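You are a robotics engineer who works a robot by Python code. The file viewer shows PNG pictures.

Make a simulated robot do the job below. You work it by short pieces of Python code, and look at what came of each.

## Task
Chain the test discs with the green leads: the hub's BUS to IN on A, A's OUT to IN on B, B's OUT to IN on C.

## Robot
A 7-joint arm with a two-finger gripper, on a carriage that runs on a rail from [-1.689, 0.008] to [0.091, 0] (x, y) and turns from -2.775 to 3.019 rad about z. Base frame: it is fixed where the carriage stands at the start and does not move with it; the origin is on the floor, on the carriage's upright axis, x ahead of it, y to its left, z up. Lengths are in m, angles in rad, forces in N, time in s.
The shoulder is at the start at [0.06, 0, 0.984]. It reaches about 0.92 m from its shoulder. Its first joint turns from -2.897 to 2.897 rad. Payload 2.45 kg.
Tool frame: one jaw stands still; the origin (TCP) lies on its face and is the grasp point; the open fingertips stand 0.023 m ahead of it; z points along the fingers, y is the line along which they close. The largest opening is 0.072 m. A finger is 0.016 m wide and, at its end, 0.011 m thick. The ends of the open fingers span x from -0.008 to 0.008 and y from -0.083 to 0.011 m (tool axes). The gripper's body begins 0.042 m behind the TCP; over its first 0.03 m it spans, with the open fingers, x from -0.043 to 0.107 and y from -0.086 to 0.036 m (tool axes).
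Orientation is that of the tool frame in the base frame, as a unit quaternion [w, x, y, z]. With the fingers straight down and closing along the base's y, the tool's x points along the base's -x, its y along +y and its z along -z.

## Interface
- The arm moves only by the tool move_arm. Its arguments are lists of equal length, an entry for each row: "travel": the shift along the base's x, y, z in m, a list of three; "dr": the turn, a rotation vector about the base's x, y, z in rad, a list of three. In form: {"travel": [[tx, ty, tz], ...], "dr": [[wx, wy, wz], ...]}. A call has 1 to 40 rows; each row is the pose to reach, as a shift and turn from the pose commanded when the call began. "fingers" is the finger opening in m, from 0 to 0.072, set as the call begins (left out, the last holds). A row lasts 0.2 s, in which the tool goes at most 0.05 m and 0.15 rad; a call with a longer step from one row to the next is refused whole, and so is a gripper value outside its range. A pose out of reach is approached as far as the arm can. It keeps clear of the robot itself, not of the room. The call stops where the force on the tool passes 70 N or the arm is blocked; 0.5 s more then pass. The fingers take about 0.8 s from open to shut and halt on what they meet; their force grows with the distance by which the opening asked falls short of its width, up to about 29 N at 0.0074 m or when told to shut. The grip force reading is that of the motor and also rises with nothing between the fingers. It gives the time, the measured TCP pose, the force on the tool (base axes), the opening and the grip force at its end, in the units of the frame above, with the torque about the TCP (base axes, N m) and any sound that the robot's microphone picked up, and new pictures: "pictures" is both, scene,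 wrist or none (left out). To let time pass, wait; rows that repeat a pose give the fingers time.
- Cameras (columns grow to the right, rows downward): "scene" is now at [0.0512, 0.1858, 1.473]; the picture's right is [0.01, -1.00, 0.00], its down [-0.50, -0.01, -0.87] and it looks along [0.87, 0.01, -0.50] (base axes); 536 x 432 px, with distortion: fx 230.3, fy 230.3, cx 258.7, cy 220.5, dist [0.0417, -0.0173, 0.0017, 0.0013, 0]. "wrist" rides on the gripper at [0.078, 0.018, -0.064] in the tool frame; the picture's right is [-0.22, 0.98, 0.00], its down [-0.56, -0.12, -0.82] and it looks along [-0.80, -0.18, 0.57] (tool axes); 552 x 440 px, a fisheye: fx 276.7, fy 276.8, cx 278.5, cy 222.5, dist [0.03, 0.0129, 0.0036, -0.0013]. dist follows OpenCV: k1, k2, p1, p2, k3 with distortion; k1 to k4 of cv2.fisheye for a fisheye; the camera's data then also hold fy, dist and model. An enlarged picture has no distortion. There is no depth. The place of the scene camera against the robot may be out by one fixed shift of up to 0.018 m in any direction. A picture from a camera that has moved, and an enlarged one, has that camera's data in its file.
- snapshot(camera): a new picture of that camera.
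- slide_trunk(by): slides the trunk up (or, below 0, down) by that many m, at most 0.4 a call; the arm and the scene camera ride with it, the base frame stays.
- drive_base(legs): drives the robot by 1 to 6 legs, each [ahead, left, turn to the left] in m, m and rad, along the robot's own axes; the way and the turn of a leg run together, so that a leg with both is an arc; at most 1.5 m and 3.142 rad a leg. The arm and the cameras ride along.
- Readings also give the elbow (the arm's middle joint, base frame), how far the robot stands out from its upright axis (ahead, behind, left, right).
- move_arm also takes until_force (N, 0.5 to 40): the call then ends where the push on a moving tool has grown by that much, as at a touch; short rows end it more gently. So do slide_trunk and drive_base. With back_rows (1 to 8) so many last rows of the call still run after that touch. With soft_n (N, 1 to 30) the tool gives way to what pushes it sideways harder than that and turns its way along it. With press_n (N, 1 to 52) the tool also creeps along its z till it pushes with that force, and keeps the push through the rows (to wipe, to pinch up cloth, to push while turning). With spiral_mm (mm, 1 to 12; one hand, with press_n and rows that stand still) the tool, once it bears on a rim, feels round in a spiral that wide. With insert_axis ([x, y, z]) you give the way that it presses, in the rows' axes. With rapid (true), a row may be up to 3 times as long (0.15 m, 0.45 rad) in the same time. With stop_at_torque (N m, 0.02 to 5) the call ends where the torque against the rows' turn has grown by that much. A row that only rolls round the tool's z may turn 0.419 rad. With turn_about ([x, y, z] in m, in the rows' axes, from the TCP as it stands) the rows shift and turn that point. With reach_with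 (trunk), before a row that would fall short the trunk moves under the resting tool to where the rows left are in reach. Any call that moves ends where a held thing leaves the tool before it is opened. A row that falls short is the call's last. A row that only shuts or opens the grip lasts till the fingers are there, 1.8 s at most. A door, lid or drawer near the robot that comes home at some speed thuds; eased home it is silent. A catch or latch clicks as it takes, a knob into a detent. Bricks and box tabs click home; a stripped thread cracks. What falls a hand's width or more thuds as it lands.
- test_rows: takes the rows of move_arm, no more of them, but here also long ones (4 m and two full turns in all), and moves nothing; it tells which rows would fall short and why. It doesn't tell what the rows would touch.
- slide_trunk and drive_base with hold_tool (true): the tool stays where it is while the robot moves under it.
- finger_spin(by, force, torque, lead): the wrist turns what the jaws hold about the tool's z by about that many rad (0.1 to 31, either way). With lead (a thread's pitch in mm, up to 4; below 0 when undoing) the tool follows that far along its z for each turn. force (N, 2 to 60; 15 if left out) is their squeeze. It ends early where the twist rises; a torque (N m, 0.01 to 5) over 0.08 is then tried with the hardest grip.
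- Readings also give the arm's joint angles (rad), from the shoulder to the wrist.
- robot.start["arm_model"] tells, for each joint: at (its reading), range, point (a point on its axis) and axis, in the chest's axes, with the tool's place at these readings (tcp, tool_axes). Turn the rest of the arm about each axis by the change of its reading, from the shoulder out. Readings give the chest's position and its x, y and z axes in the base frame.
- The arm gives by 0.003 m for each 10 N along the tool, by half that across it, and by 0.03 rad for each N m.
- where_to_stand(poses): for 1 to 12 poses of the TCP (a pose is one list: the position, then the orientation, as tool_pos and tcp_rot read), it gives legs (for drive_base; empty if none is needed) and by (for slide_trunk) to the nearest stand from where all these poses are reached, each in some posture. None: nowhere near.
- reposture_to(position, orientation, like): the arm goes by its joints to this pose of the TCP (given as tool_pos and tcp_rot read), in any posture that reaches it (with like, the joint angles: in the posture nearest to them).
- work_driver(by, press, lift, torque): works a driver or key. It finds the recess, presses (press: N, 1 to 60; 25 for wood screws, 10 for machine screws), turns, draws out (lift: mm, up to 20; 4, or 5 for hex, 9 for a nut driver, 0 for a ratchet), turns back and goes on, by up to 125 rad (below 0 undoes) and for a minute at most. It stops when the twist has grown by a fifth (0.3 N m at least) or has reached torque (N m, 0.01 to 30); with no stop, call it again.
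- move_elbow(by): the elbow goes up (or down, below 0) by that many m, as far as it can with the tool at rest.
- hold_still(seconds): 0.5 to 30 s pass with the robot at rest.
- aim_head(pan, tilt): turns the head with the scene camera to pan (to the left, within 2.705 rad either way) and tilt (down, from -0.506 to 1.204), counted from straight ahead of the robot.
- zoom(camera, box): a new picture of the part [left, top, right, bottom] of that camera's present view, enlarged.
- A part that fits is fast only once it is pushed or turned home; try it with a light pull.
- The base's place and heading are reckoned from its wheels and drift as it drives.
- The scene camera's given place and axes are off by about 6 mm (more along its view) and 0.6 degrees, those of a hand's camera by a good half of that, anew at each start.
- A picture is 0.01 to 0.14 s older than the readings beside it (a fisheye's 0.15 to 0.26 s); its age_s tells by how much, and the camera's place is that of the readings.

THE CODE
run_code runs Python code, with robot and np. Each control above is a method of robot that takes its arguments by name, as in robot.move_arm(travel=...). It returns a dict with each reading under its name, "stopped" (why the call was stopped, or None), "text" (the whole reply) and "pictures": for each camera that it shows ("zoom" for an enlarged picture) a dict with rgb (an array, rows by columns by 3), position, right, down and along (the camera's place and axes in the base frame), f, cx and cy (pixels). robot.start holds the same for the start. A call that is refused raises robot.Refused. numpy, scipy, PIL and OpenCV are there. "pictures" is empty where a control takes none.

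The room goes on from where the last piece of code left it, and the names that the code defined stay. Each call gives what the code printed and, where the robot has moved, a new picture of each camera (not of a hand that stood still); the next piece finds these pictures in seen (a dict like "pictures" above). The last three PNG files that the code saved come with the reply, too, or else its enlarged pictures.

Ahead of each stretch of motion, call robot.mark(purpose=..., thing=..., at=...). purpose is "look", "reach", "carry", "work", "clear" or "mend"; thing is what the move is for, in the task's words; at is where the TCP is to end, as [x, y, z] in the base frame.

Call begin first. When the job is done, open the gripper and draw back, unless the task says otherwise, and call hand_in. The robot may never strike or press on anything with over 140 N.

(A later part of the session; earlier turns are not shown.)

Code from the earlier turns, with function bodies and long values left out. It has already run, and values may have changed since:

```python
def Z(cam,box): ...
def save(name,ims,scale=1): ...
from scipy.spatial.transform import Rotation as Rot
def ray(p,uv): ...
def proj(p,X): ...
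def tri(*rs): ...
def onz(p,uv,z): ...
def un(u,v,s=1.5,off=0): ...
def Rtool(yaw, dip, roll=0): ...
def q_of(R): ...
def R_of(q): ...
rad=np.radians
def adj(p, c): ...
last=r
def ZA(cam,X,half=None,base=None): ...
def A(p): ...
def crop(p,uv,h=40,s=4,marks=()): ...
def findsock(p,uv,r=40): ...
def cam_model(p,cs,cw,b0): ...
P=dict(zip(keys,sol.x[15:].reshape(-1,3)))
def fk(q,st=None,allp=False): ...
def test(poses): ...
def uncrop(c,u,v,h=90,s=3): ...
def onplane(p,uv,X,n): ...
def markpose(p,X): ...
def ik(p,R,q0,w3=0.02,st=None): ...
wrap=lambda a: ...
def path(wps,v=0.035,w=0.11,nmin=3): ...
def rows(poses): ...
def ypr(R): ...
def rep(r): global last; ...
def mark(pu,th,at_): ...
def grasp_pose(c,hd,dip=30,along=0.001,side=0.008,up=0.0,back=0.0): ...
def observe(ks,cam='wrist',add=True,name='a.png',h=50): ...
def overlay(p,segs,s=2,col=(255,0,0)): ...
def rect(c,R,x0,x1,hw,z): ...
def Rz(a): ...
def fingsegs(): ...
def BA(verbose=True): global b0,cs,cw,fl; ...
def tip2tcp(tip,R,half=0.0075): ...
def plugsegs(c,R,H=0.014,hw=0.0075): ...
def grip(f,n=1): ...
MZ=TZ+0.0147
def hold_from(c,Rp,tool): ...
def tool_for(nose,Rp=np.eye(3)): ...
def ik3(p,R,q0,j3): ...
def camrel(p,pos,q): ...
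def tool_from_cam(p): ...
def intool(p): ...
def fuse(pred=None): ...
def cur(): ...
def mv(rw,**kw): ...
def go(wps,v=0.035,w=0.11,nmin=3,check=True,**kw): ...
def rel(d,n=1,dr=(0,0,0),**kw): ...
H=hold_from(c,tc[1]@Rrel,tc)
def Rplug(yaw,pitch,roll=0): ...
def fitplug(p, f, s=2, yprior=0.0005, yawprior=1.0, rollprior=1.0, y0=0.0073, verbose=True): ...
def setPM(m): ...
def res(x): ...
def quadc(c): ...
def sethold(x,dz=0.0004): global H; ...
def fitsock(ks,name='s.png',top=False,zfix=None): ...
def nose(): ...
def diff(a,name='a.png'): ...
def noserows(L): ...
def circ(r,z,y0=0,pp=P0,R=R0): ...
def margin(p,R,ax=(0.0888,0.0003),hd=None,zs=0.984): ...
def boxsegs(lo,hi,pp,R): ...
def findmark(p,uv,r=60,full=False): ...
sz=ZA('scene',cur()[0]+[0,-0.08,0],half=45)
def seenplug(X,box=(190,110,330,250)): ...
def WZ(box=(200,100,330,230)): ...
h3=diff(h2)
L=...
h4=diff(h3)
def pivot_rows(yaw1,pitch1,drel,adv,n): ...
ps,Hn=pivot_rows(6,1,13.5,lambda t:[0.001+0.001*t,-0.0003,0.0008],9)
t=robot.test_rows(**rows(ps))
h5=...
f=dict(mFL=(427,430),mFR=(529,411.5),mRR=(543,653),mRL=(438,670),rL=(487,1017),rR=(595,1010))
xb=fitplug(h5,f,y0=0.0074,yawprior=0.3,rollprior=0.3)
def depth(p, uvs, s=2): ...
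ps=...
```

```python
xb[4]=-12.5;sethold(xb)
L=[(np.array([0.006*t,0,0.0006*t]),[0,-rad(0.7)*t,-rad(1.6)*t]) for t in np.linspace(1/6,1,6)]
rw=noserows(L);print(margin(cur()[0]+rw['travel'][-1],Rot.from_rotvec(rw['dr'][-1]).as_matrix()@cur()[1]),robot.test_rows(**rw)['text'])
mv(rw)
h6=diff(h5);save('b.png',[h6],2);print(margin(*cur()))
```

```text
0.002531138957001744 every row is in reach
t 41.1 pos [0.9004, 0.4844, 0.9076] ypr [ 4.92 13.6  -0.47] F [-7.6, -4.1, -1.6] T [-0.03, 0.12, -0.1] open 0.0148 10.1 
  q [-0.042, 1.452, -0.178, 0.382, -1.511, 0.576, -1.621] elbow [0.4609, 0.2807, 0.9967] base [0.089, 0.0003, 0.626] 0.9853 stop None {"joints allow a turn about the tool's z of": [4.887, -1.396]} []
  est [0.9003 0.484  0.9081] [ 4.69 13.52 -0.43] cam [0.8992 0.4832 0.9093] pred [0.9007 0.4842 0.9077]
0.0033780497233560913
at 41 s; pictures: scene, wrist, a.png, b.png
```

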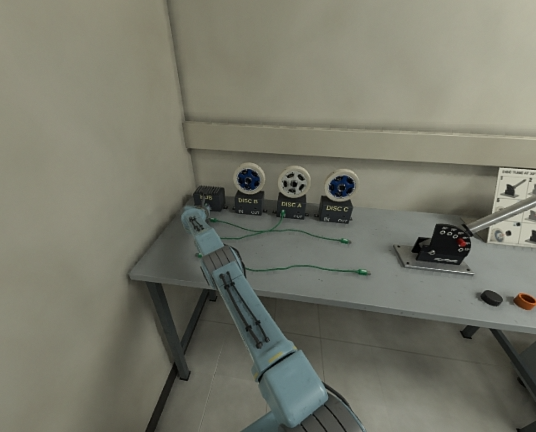

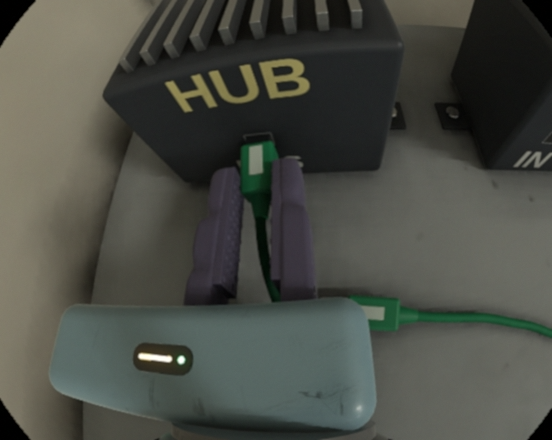

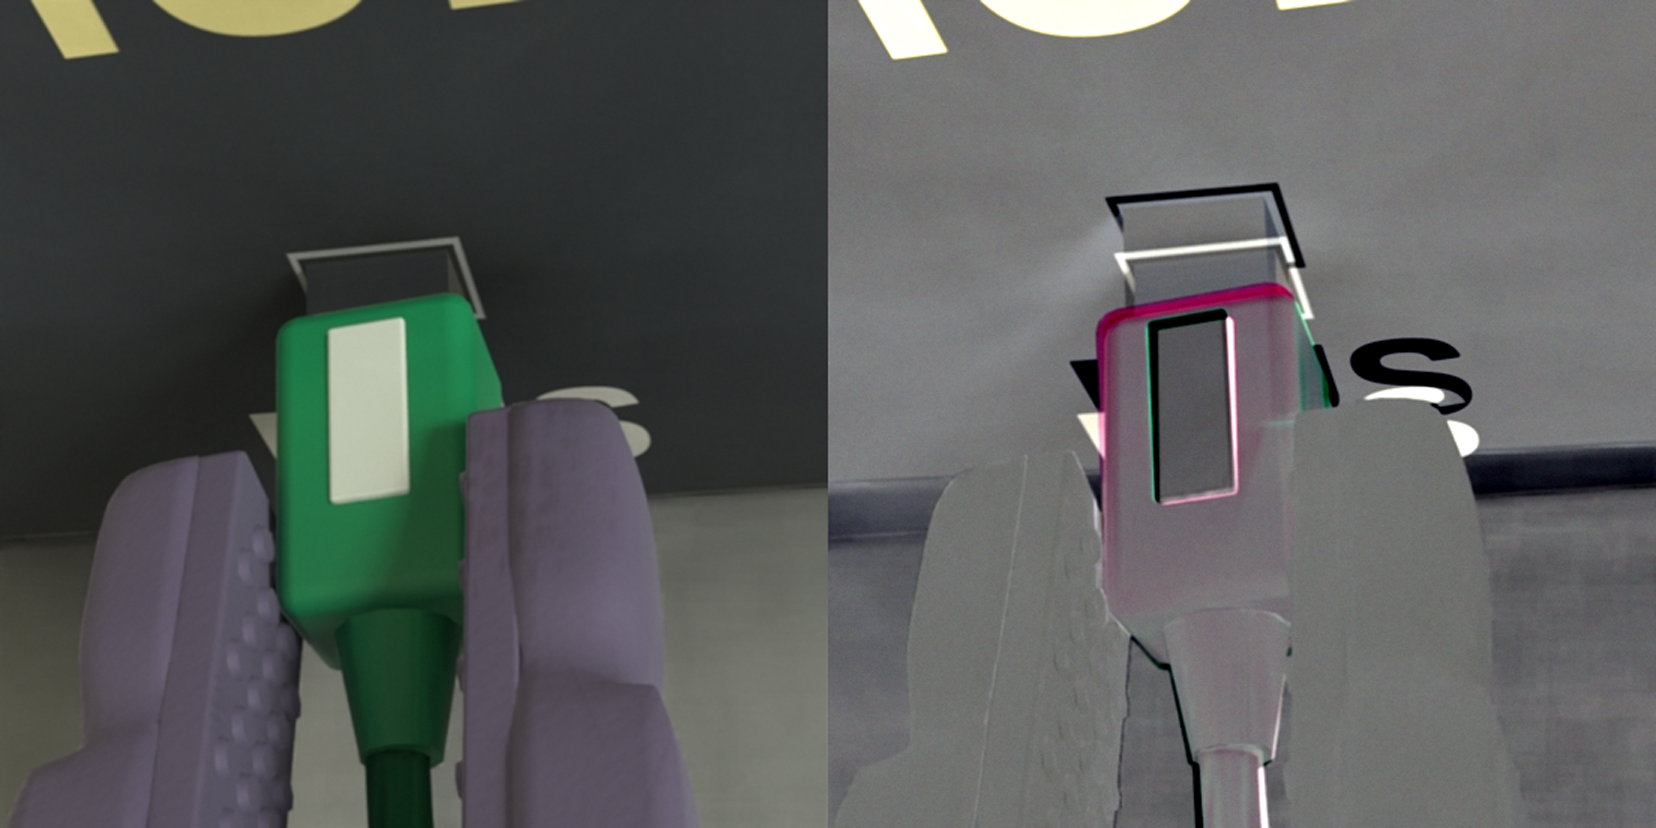

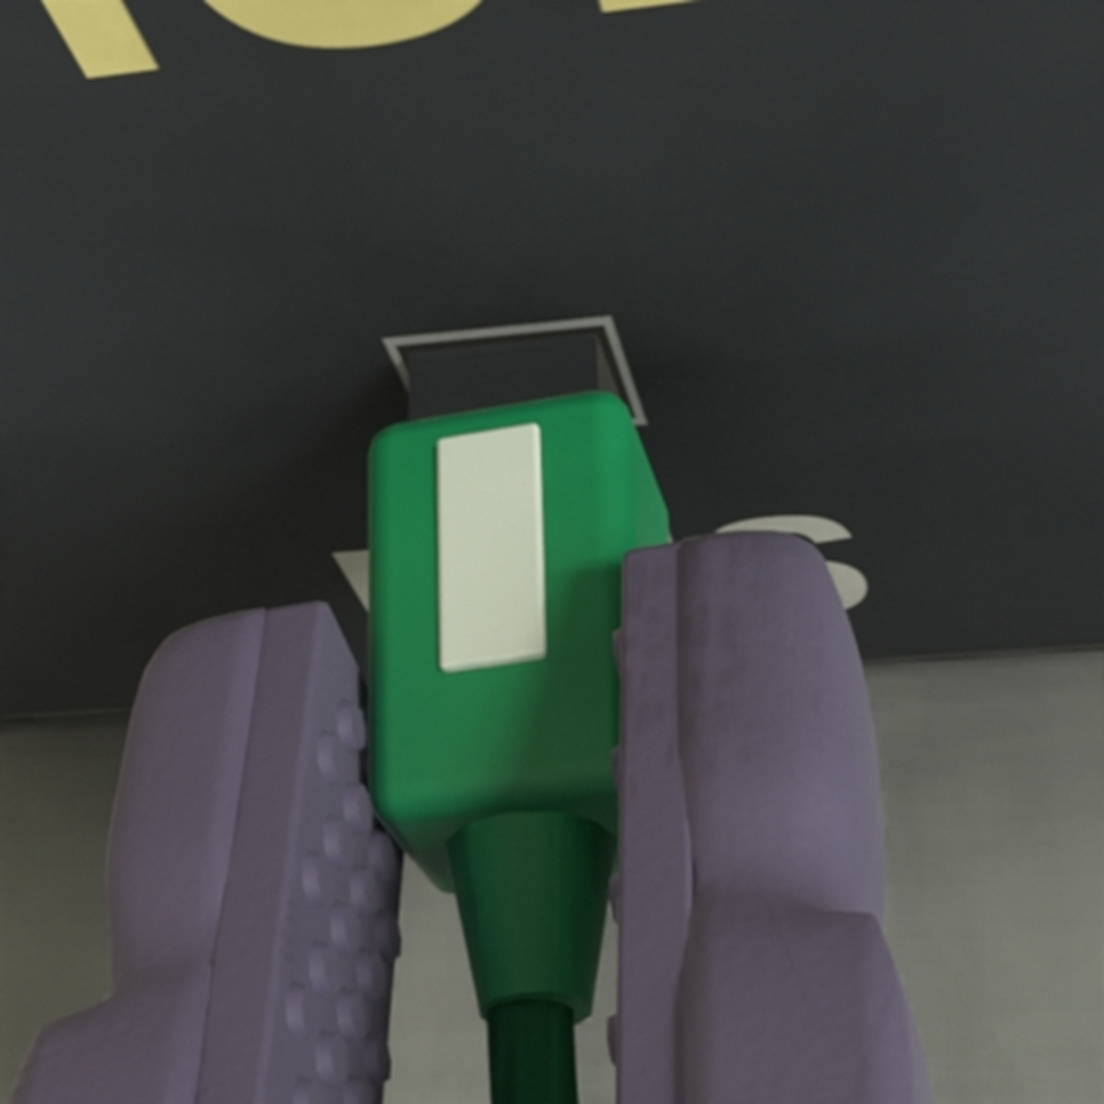

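```python
f=dict(mFL=(437,439.5),mFR=(539,421.5),mRR=(546,656),mRL=(441,672),rL=(481,1018),rR=(591,1012))
xb=fitplug(h6,f,y0=0.0074,yawprior=0.3,rollprior=0.3);xb[4]-=1.0;sethold(xb)
depth(h6,[(381,338),(612,315)]);N0=nose();print(N0,Rot.from_matrix(cur()[1]@H[1]).as_euler('ZYX',degrees=True)*[1,-1,1])
rear=N0+cur()[1]@H[1]@[-0.0382,0,0];p,R=cur();print('rear',rear,'tip',p+R[:,2]*0.0245)
Rq=Rtool(rad(14),rad(14))
tipq=rear+[-0.006,-0.0062,0.002]
mark('work','green lead: plug into the hub\'s BUS',tipq-Rq[:,2]*0.0245)
rel([-0.0005,-0.0003,0],n=2,fingers=0.022)
h7=WZ();p,R=cur()
go([(p+[-0.009,-0.0015,0],Rtool(rad(7),rad(14))),(tipq-Rq[:,2]*0.0245,Rq)],v=0.005,w=0.05)
h8=WZ();save('a.png',[h7],1.5);save('b.png',[h8],2)
```

```text
mark [ 0.028   0.0073 -0.011 ] yaw,pitch,roll [ -0.7569 -13.3384   0.1075] cost 8.868377323609689 sd [0.0002 0.0001 0.0005 0.1854 0.5862 0.284 ]
frame corners in plug frame [array([-0.0061,  0.0071,  0.0053]), array([-0.0073, -0.0072,  0.0053])] yaw 4.786034341252745
[0.9528 0.4954 0.8989] [ 4.076   2.1433 -0.0997]
rear [0.9147 0.4927 0.8974] tip [0.924  0.4859 0.9023]
t 42.4 pos [0.9008, 0.484, 0.908] ypr [ 4.92 13.6  -0.47] F [-0.4, -0.1, 0.5] T [0.03, 0.05, -0.01] open 0.0223 0.0 
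  q [-0.04, 1.449, -0.18, 0.386, -1.511, 0.574, -1.618] elbow [0.4627, 0.2804, 0.9977] base [0.089, 0.0003, 0.626] 0.9853 stop None {"joints allow a turn about the tool's z of": [4.538, -1.396]} []
  est [0.8999 0.4834 0.9082] [ 4.79 13.51 -0.46] cam [0.8993 0.4822 0.9087] pred [0.8998 0.4837 0.9081]
t 44.5 pos [0.8867, 0.4831, 0.9054] ypr [13.75 13.74  0.02] F [-0.9, -0.5, 0.2] T [-0.03, 0.03, -0.01] open 0.0223 0.0 
  q [-0.115, 1.311, -0.403, 0.759, -1.995, 0.314, -0.805] elbow [0.4421, 0.2955, 1.0563] base [0.089, 0.0003, 0.626] 0.9853 stop None {"joints allow a turn about the tool's z of": [4.712, -3.84]} []
  est [0.8858 0.4815 0.9054] [13.89 13.86  0.02] cam [0.8853 0.4812 0.9055] pred [0.8857 0.4808 0.9054]
at 45 s; pictures: scene, wrist, a.png, b.png
```

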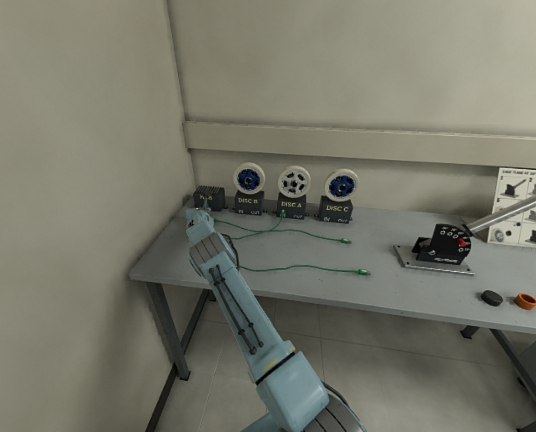

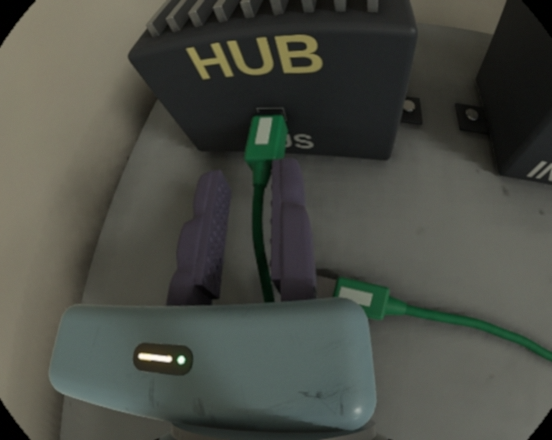

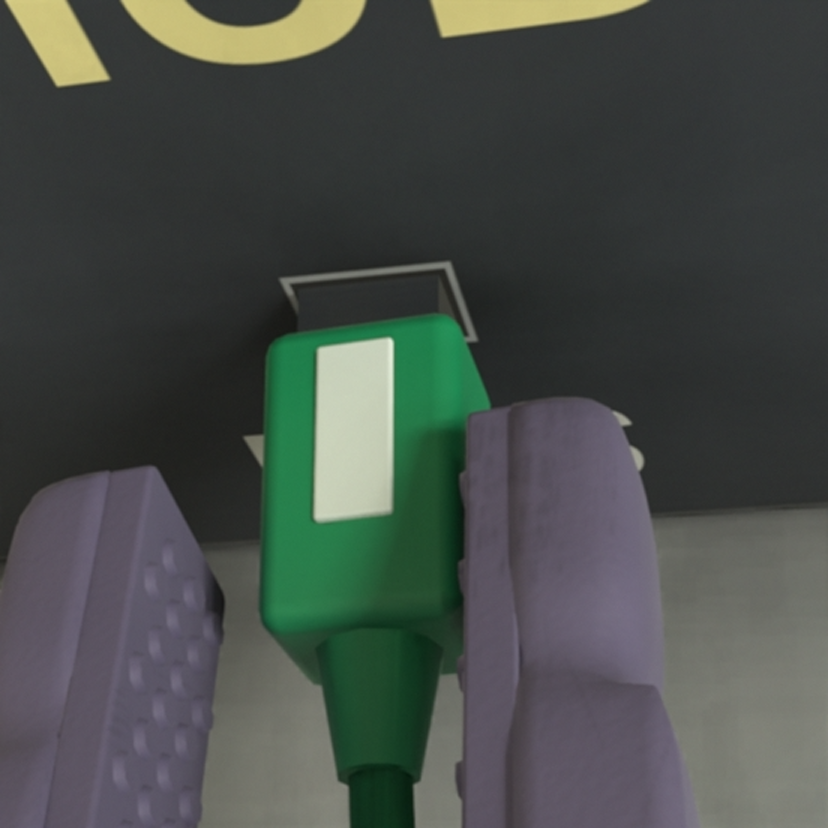

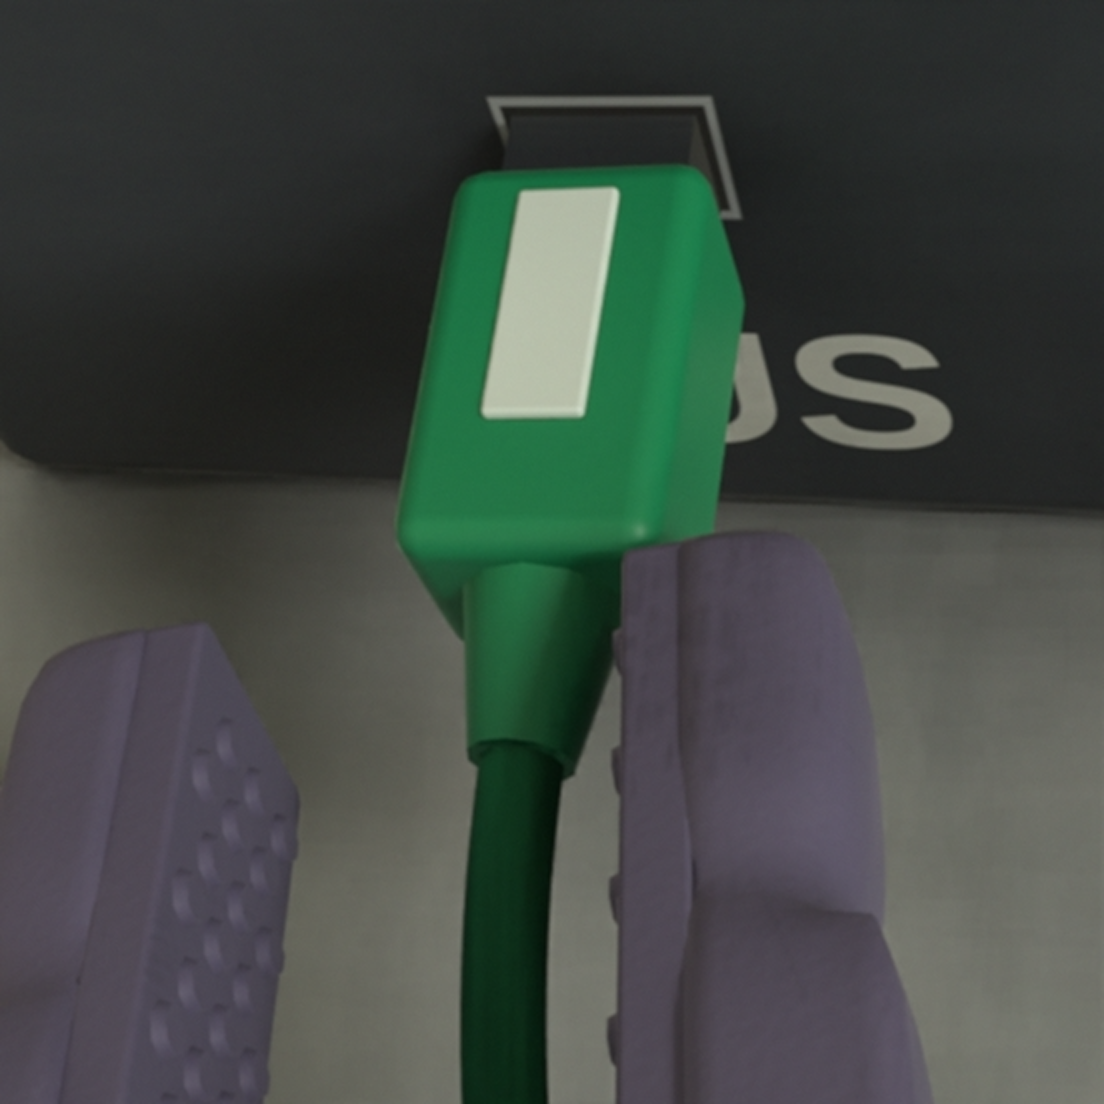

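```python
q=A(h8);tp,tR=tool_from_cam(h8)
for zs in (0.8975,0.8985):
    F=np.array([onz(q,un(*u,2),zs+0.0053) for u in [(485,96),(712,95)]]);M=np.array([onz(q,un(*u,2),zs+0.0074) for u in [(519,190),(620,187),(584,413),(481,414)]])
    print('frame',F,np.linalg.norm(F[0]-F[1]),'mark',M.mean(0),M[:2].mean(0)-M[2:].mean(0))
    print('tip top corner - mark',tp+tR@[0.0075,0,0.0245]-M.mean(0),'tip centre - mark',tp+tR@[0,0,0.0245]-M.mean(0))
p,R=cur()
for a in (0.012,0.018,0.022):print(a,margin(p+[a,0.003,-0.001],R))
```

```text
frame [[0.9448 0.5029 0.9028]
 [0.9447 0.4883 0.9028]] 0.01460061648880474 mark [0.9279 0.4945 0.9049] [0.0158 0.0011 0.    ]
tip top corner - mark [-0.0178 -0.0072  0.0021] tip centre - mark [-0.0195 -0.0076 -0.0052]
frame [[0.9438 0.5024 0.9038]
 [0.9437 0.488  0.9038]] 0.014454503490102348 mark [0.9271 0.4941 0.9059] [0.0156 0.001  0.    ]
tip top corner - mark [-0.017  -0.0067  0.0011] tip centre - mark [-0.0187 -0.0072 -0.0062]
0.012 0.017221026748691415
0.018 0.012281003325546602
0.022 0.00897876985502799
at 45 s; pictures: none, as the robot has not moved
```

```python
tr=[[.0008,.0012,.0008],[.003,.0016,.001],[.005,.0022,.001],[.007,.0028,.001],[.0095,.0032,.0009],[.012,.0036,.0007],[.0145,.004,.0005],[.0165,.0043,.0004]]
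mv(dict(travel=tr,dr=[[0,0,0]]*len(tr)),until_force=36)
h9=WZ();save('b.png',[h9],2)
```

```text
t 49.5 pos [0.8936, 0.4866, 0.9077] ypr [13.51 13.74  0.07] F [-13.1, -5.0, 1.7] T [-0.02, -0.05, -0.11] open 0.0223 0.1 
  q [-0.096, 1.349, -0.389, 0.658, -1.787, 0.307, -1.025] elbow [0.4509, 0.2913, 1.041] base [0.0893, 0.0003, 0.624] 0.985 stop stopped in row 8: the force on the tool changed by as much as was asked; the commanded pose now lies on the row's line, as far along as the tool got {"joints allow a turn about the tool's z of": [4.712, -2.094], 'heard': 'snap', 'stopped in row 8': "the force on the tool changed by as much as was asked; the commanded pose now lies on the row's line, as far along as the tool got"} []
  est [0.8923 0.4858 0.9077] [13.45 13.72  0.04] cam [0.8911 0.4851 0.9076] pred None
at 50 s; pictures: scene, wrist, b.png
```

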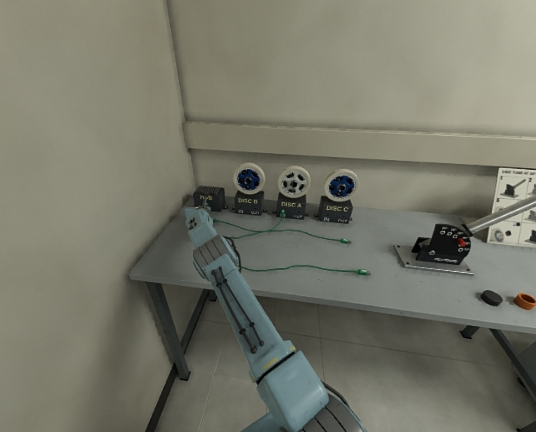

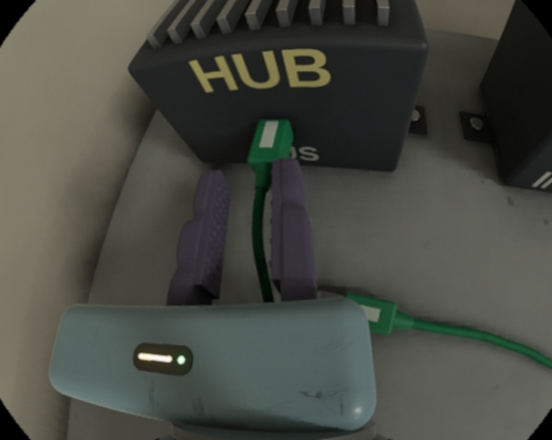

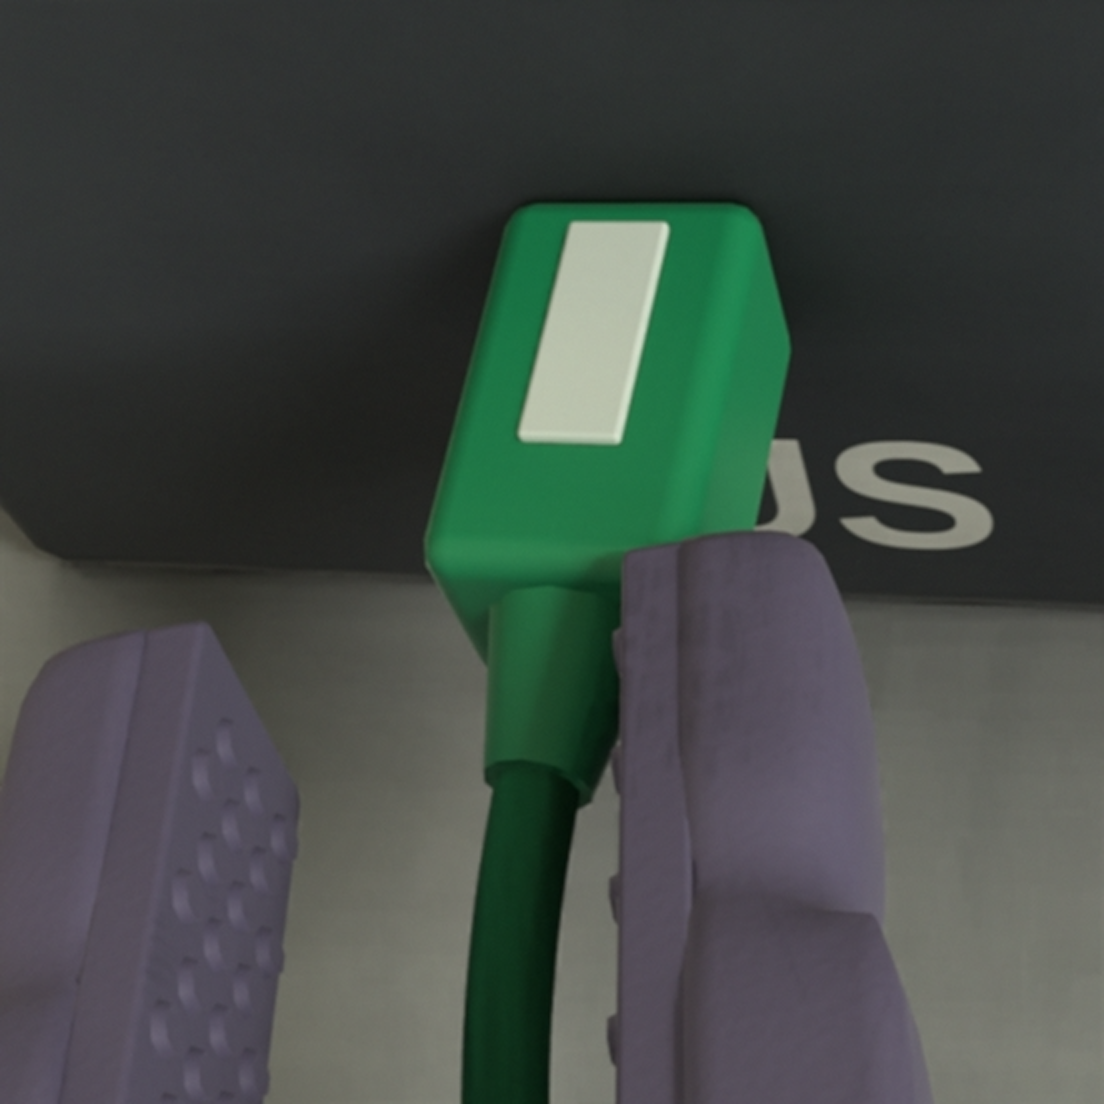

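```python
c1=np.array([0.8597,0.4500,MZ])
for yaw in (84,80,77,74): print(yaw,margin(*grasp_pose(c1,yaw,dip=30,along=-0.001,side=0.009,up=0.0015)))
p,R=cur()
pre=grasp_pose(c1,76,dip=30,along=-0.001,side=0.013,up=0.028,back=0.012)
w=[(p+[-0.008,-0.003,0.002],R),(p+[-0.018,-0.008,0.035],Rtool(rad(16),rad(17))),([0.865,0.445,0.945],Rtool(rad(45),rad(27))),pre]
print([round(1000*margin(*a)) for a in path(w)])
mark('clear','green lead: plug in the hub\'s BUS',w[1][0])
go(w[:2],v=0.02)
mark('reach','green lead: plug for IN on B',pre[0])
go(w[2:],w=0.09,fingers=0.03)
c1,hd1=seenplug(c1)
sz=ZA('scene',[0.85,0.40,0.88],half=50);save('a.png',[sz],2)
```

```text
84 -0.01640425354476316
80 -0.00494026753203447
77 0.003385715625977448
74 0.01144370211874468
[30, 39, 46, 53, 56, 57, 55, 51, 46, 39, 31, 21, 13, 9]
t 51.1 pos [0.8789, 0.4769, 0.9414] ypr [16.73 17.33  0.16] F [1.2, 0.4, 0.2] T [-0.01, 0.01, -0.01] open 0.0223 0.1 
  q [-0.124, 1.206, -0.417, 0.857, -2.014, 0.19, -0.75] elbow [0.433, 0.2914, 1.0969] base [0.089, 0.0003, 0.626] 0.9852 stop None {"joints allow a turn about the tool's z of": [4.887, -3.491]} []
  est [0.8785 0.4764 0.9413] [16.66 17.26  0.18] cam [0.878  0.4758 0.9413] pred [0.8743 0.4778 0.9427]
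t 54.3 pos [0.8627, 0.4152, 0.9055] ypr [75.55 29.59 -0.08] F [0.4, 0.6, 0.8] T [0.03, -0.02, 0.03] open 0.0307 0.0 
  q [0.438, 1.354, 0.593, 0.539, -2.41, -0.955, -1.148] elbow [0.53, 0.1317, 1.0399] base [0.089, 0.0003, 0.626] 0.9853 stop None {"joints allow a turn about the tool's z of": [4.189, -1.92]} []
  est [0.8636 0.4144 0.9068] [75.78 29.81 -0.05] cam [0.8633 0.4143 0.9077] pred [0.8641 0.4141 0.9069]
Traceback (most recent call last):
  File "code48", line 11, in <module>
    c1,hd1=seenplug(c1)
           ~~~~~~~~^^^^
  File "code36", line 2, in seenplug
    pz=WZ(box);c,hd,sz_=markpose(pz,np.r_[X[:2],MZ+tool_from_cam(pz)[0][2]-cur()[0][2]]);c=c+cur()[0]-tool_from_cam(pz)[0];print('plug',c,hd,sz_);return c,hd
                        ~~~~~~~~^^^^^^^^^^^^^^^^^^^^^^^^^^^^^^^^^^^^^^^^^^^^^^^^^^^^^^^^
  File "code11", line 5, in markpose
    p=A(p);c,m=findmark(p,proj(p,X),r=150,full=True)
           ^^^
TypeError: cannot unpack non-iterable NoneType object
at 54 s; pictures: scene, wrist, 246_zoom.png
```

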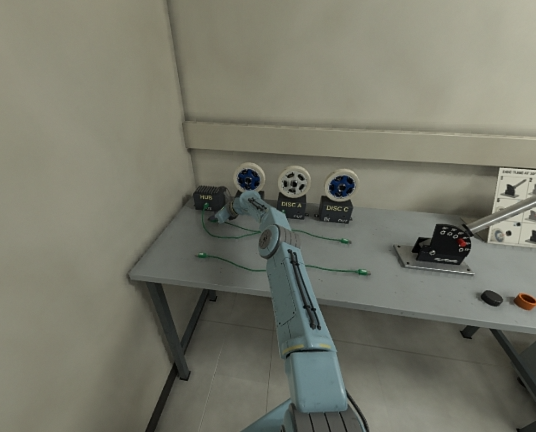

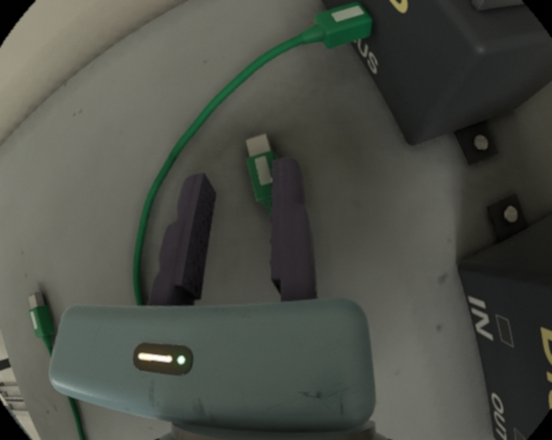

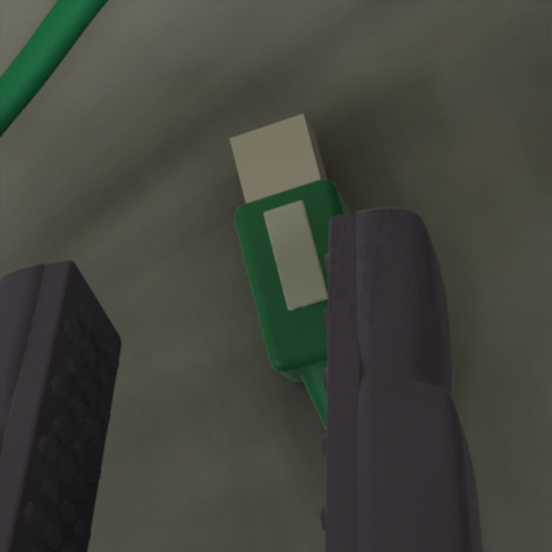

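```python
def plug_from(corners,box=(190,110,330,250)):
    pz=WZ(box);off=cur()[0]-tool_from_cam(pz)[0];M=np.array([onz(A(pz),u,MZ-off[2]) for u in corners])+off
    d=M[:2].mean(0)-M[2:].mean(0);hd=np.degrees(np.arctan2(d[1],d[0]));print('plug',M.mean(0),hd,np.linalg.norm(d));return M.mean(0),hd
c1,hd1=plug_from([(263.5,211),(302.5,200),(327,299),(287.5,310)])
b=robot.snapshot(camera='wrist')['pictures']['wrist'];zb=ZA('wrist',P['BUS']+[-0.01,0,0],base=b)
g=grasp_pose(c1,75.5,dip=30,along=-0.003,side=0.0105,up=0.0012);print(g[0],margin(*g))
mark('reach','green lead: plug for IN on B',g[0])
go([grasp_pose(c1,75.5,dip=30,along=-0.004,side=0.013,up=0.012),g],v=0.012,until_force=5)
h0=WZ();save('a.png',[zb,h0],1.5)
```

```text
plug [0.862  0.4454 0.8732] 83.31704945432163 0.015108154308471304
[0.8662 0.4197 0.8801] 0.006588074098977215
t 56.0 pos [0.867, 0.4218, 0.8797] ypr [75.74 29.78  0.01] F [0.2, 0.1, -0.1] T [0.01, 0.01, -0.01] open 0.0307 0.0 
  q [0.414, 1.419, 0.585, 0.463, -2.398, -0.972, -1.155] elbow [0.5281, 0.1416, 1.015] base [0.089, 0.0003, 0.626] 0.9852 stop None {"joints allow a turn about the tool's z of": [4.189, -1.92]} []
  est [0.8662 0.42   0.8801] [75.6  29.88 -0.02] cam [0.8653 0.4186 0.8804] pred [0.8662 0.4197 0.8801]
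at 56 s; pictures: scene, wrist, a.png
```

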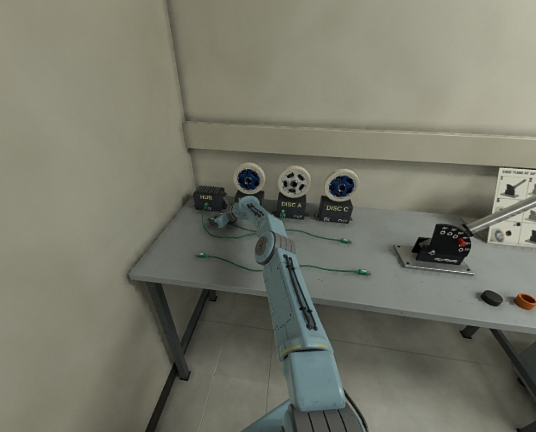

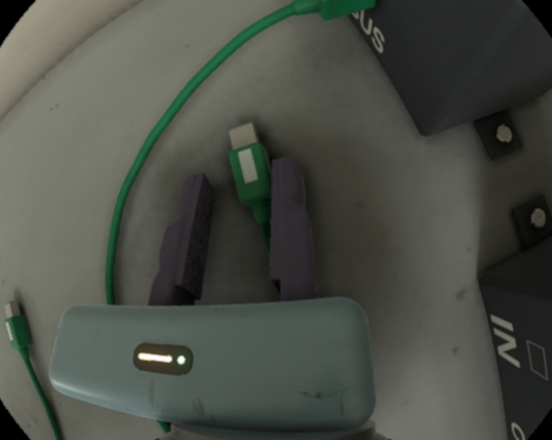

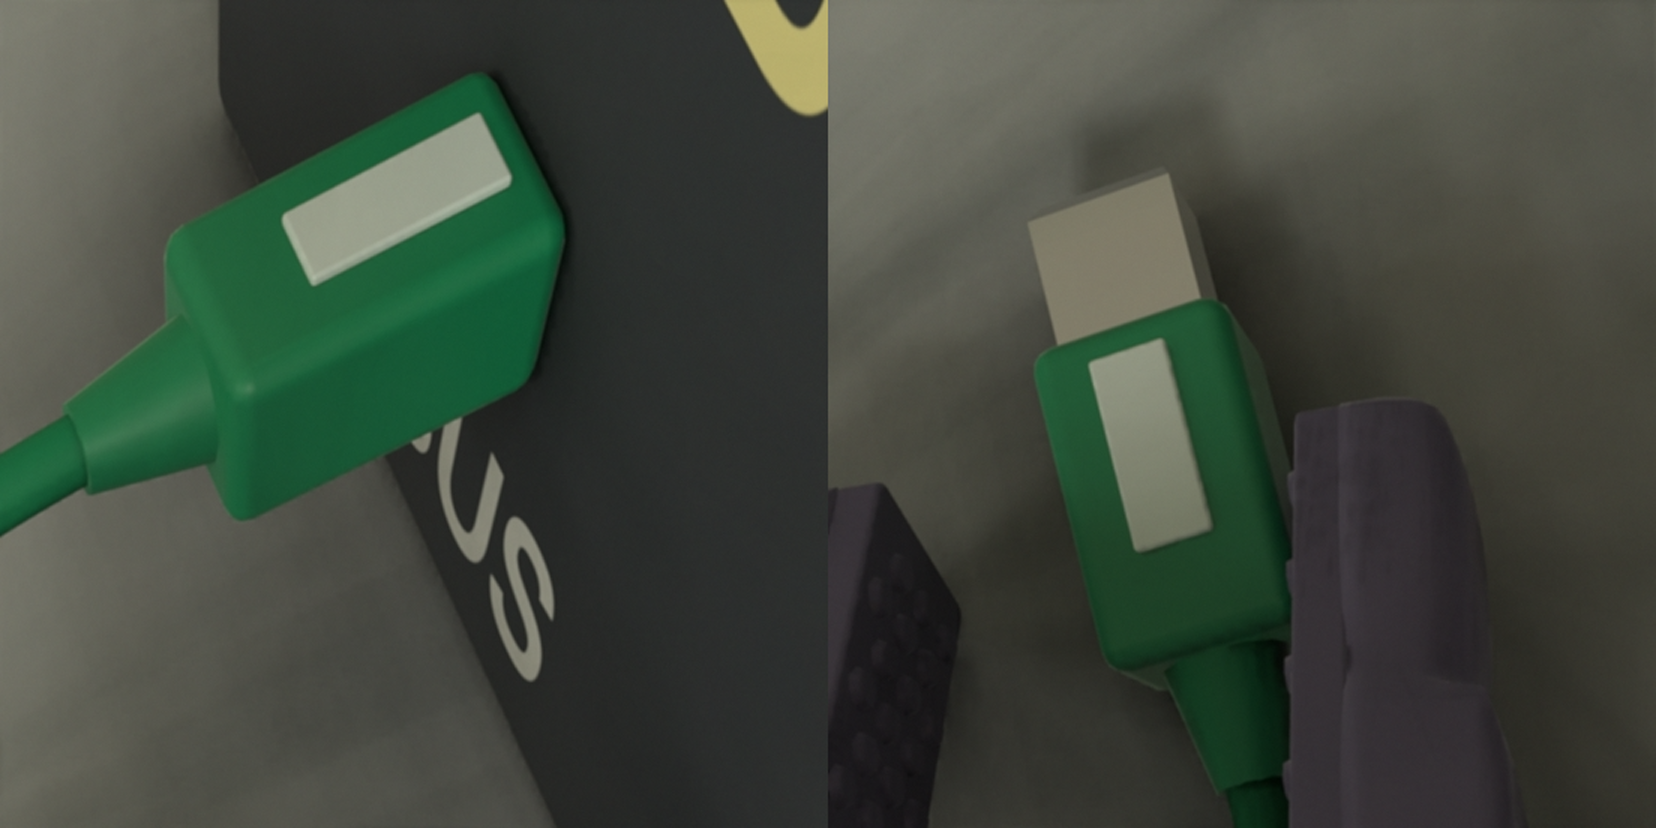

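```python
rel([0,0,0],n=2,fingers=0.0)
h0=WZ();save('c.png',[h0],1.5)
if 0.0140<last['opening']<0.0151:
    sethold(np.array([0.024,0.0074,-0.0075,0,0,0]))
    so=tool_for(P['BIN']+[-0.012,0,0.001],Rplug(-0.25,0));p,R=cur()
    w=[(p+[-0.004,-0.01,0.025],Rtool(rad(73),rad(29))),([0.868,0.365,0.922],Rtool(rad(36),rad(27))),so]
    mark('carry','green lead: plug to IN on B',so[0])
    go(w,v=0.02,w=0.08)
    h1=WZ();save('b.png',[h1],2)
    e=fitsock(['BIN','BOUT'])
```

```text
t 56.9 pos [0.867, 0.4216, 0.8798] ypr [75.77 29.96 -0.06] F [-0.5, 0.2, 1.3] T [0.03, 0.01, -0.02] open 0.0146 29.4 
  q [0.41, 1.419, 0.579, 0.461, -2.402, -0.976, -1.15] elbow [0.5282, 0.1414, 1.0156] base [0.089, 0.0003, 0.626] 0.9852 stop None {'mean force': [0.04, -0.17, 0.38], "joints allow a turn about the tool's z of": [4.189, -1.92]} []
  est [0.8666 0.4199 0.8799] [75.62 29.93 -0.06] cam [0.8671 0.4183 0.8794] pred [0.8662 0.42   0.8801]
t 61.2 pos [0.8823, 0.3246, 0.9127] ypr [-0.31 30.    0.08] F [0.8, -0.3, -0.8] T [0.01, -0.03, 0.04] open 0.0146 29.3 
  q [0.421, 1.098, 0.541, 1.143, -2.135, 0.78, -1.56] elbow [0.5001, 0.1316, 1.1402] base [0.089, 0.0003, 0.626] 0.9845 stop None {"joints allow a turn about the tool's z of": [5.061, -1.571]} []
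  est [0.8827 0.3235 0.913 ] [-0.23 30.02  0.06] cam [0.8813 0.3233 0.9131] pred [0.8836 0.3231 0.9131]
socket seen [0.9417 0.3289 0.8979] offset [-0.0011 -0.0013  0.0007] socket-nose [ 0.0132 -0.0016 -0.0003] plug ypr [-0.1928 -0.0716  0.1258]
at 61 s; pictures: scene, wrist, c.png, b.png, s.png
```

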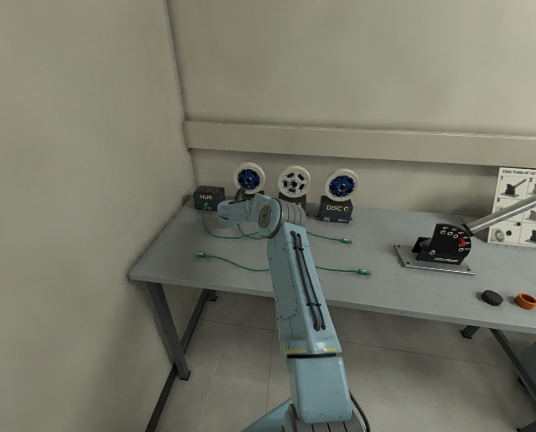

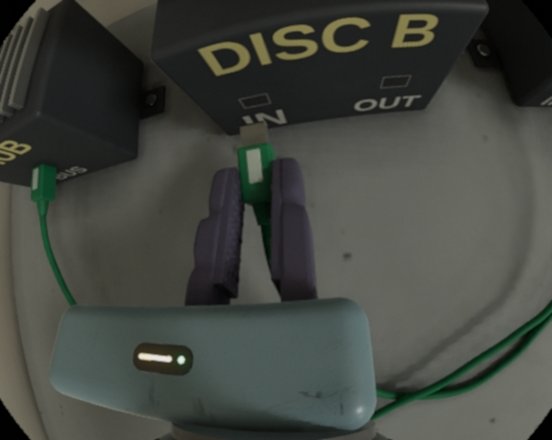

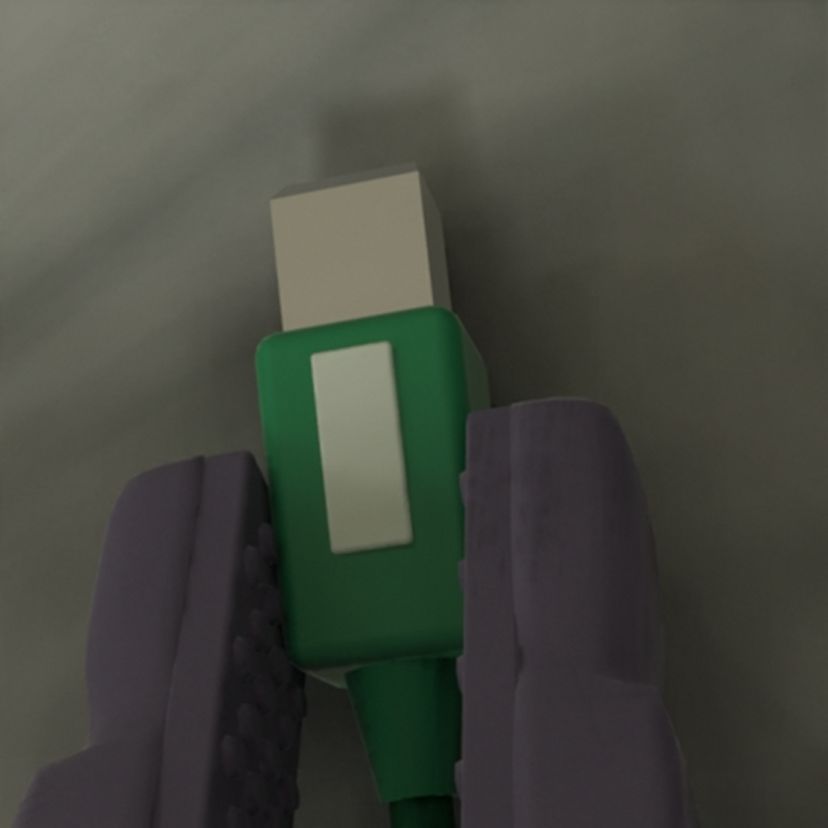

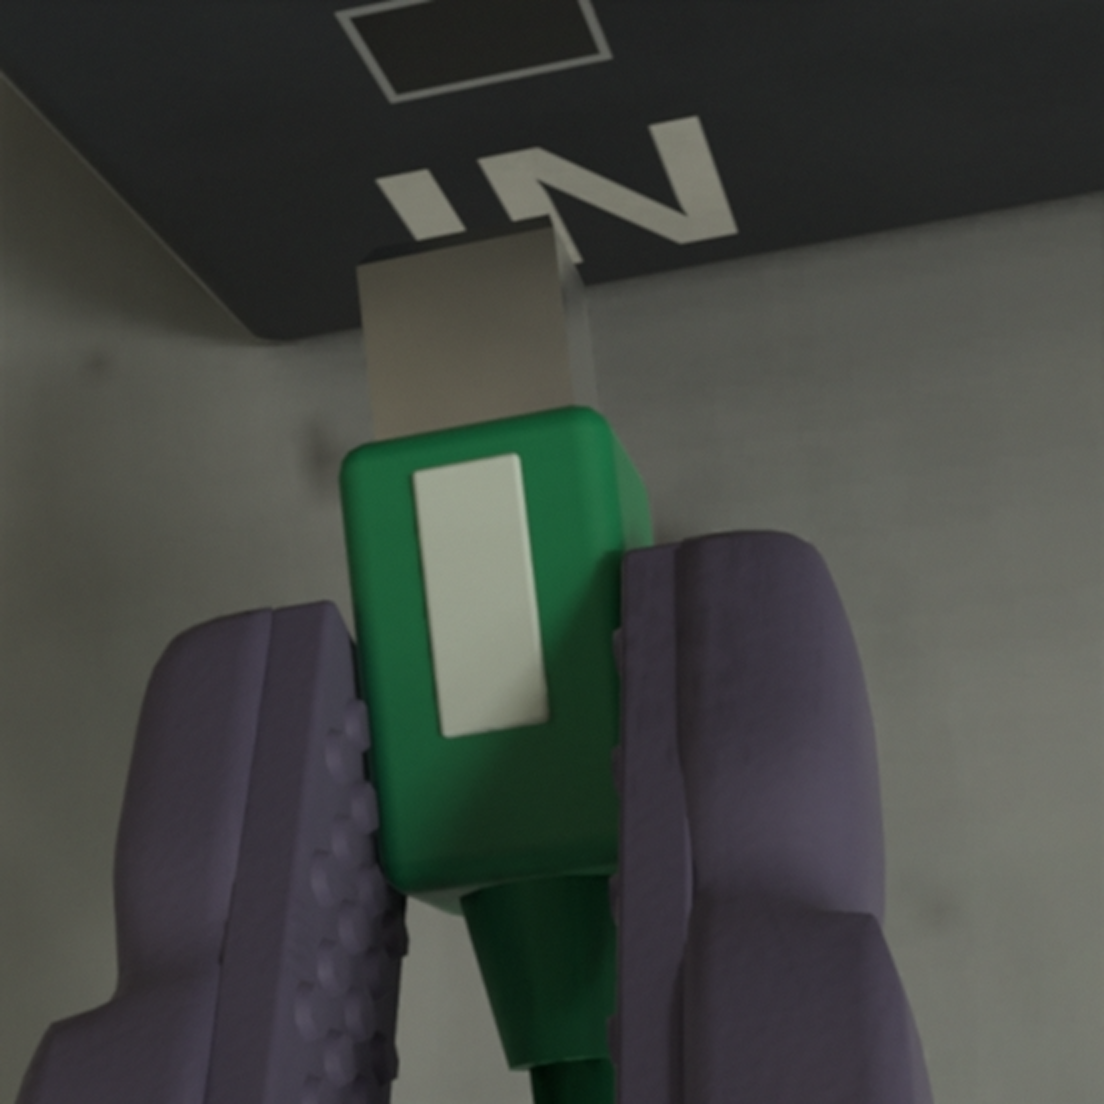

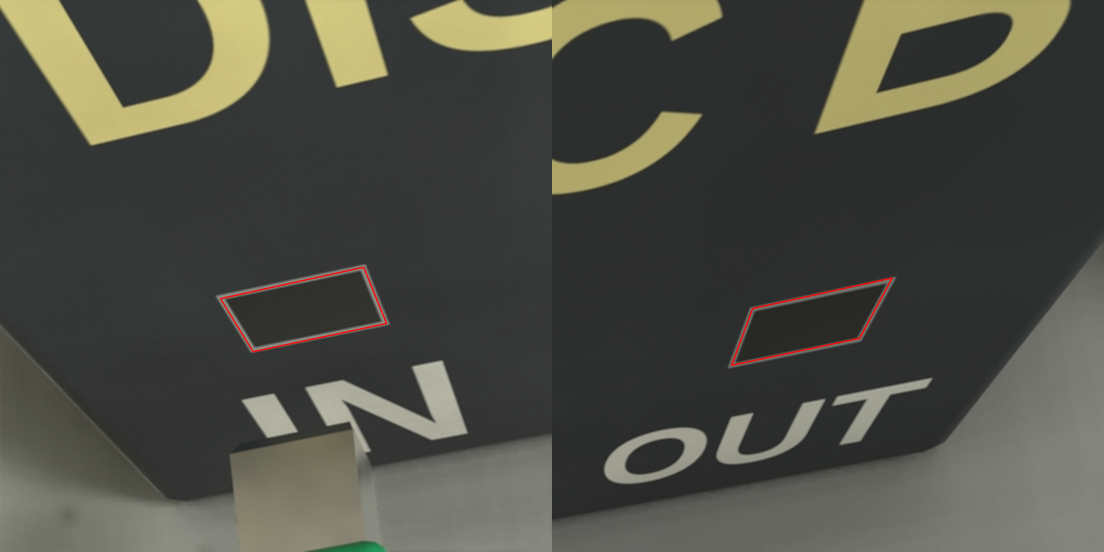

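```python
f=dict(mFL=(413.5,472),mFR=(520,453.5),mRR=(550,722),mRL=(443,738),nL=(357,266),nR=(553,227),tL=(377,249),tR=(550,214),rL=(511,1069))
xb=fitplug(h1,f,y0=0.0074);sethold(xb)
e=fitsock(['BIN','BOUT'])
def feed(e,thing,drv=(0,0,0)):
    drv=np.array(drv,float);u=Rz(-0.25)[:,0]
    L=[((e-u*0.004)*0.5+[0,e[1]*0.3,e[2]*0.3],drv*0.7),(e-u*0.004,drv)]+[(e+u*a,drv) for a in (-0.0015,0.001,0.0035,0.006,0.0085,0.0105)]
    mark('work',thing,cur()[0]+e+u*0.0125)
    mv(noserows(L),until_force=10)
if abs(xb[4])<3 and abs(e[2])<0.002:
    feed(e,'green lead: plug into IN on B');h2=diff(h1)
```

```text
mark [ 0.0242  0.0074 -0.0079] yaw,pitch,roll [0.385  0.7669 0.0138] cost 31.877756546566903 sd [0.0001 0.0001 0.0004 0.1256 0.3488 0.412 ]
socket seen [0.9417 0.3289 0.8979] offset [-0.0011 -0.0013  0.0007] socket-nose [ 0.0129 -0.0018 -0.0002] plug ypr [0.1905 0.6961 0.1401]
t 63.1 pos [0.9031, 0.3235, 0.9134] ypr [ 0.41 30.41  0.28] F [-7.3, 0.5, -0.1] T [0.02, 0.1, 0.07] open 0.0146 28.8 
  q [0.417, 1.147, 0.548, 1.025, -2.047, 0.74, -1.676] elbow [0.507, 0.133, 1.1212] base [0.0889, 0.0003, 0.626] 0.9842 stop None {"joints allow a turn about the tool's z of": [5.236, -1.396]} []
  est [0.9027 0.3227 0.9131] [ 0.32 30.38  0.24] cam [0.9024 0.3218 0.9129] pred [0.9061 0.3217 0.9128]
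at 63 s; pictures: scene, wrist, s.png, a.png
```

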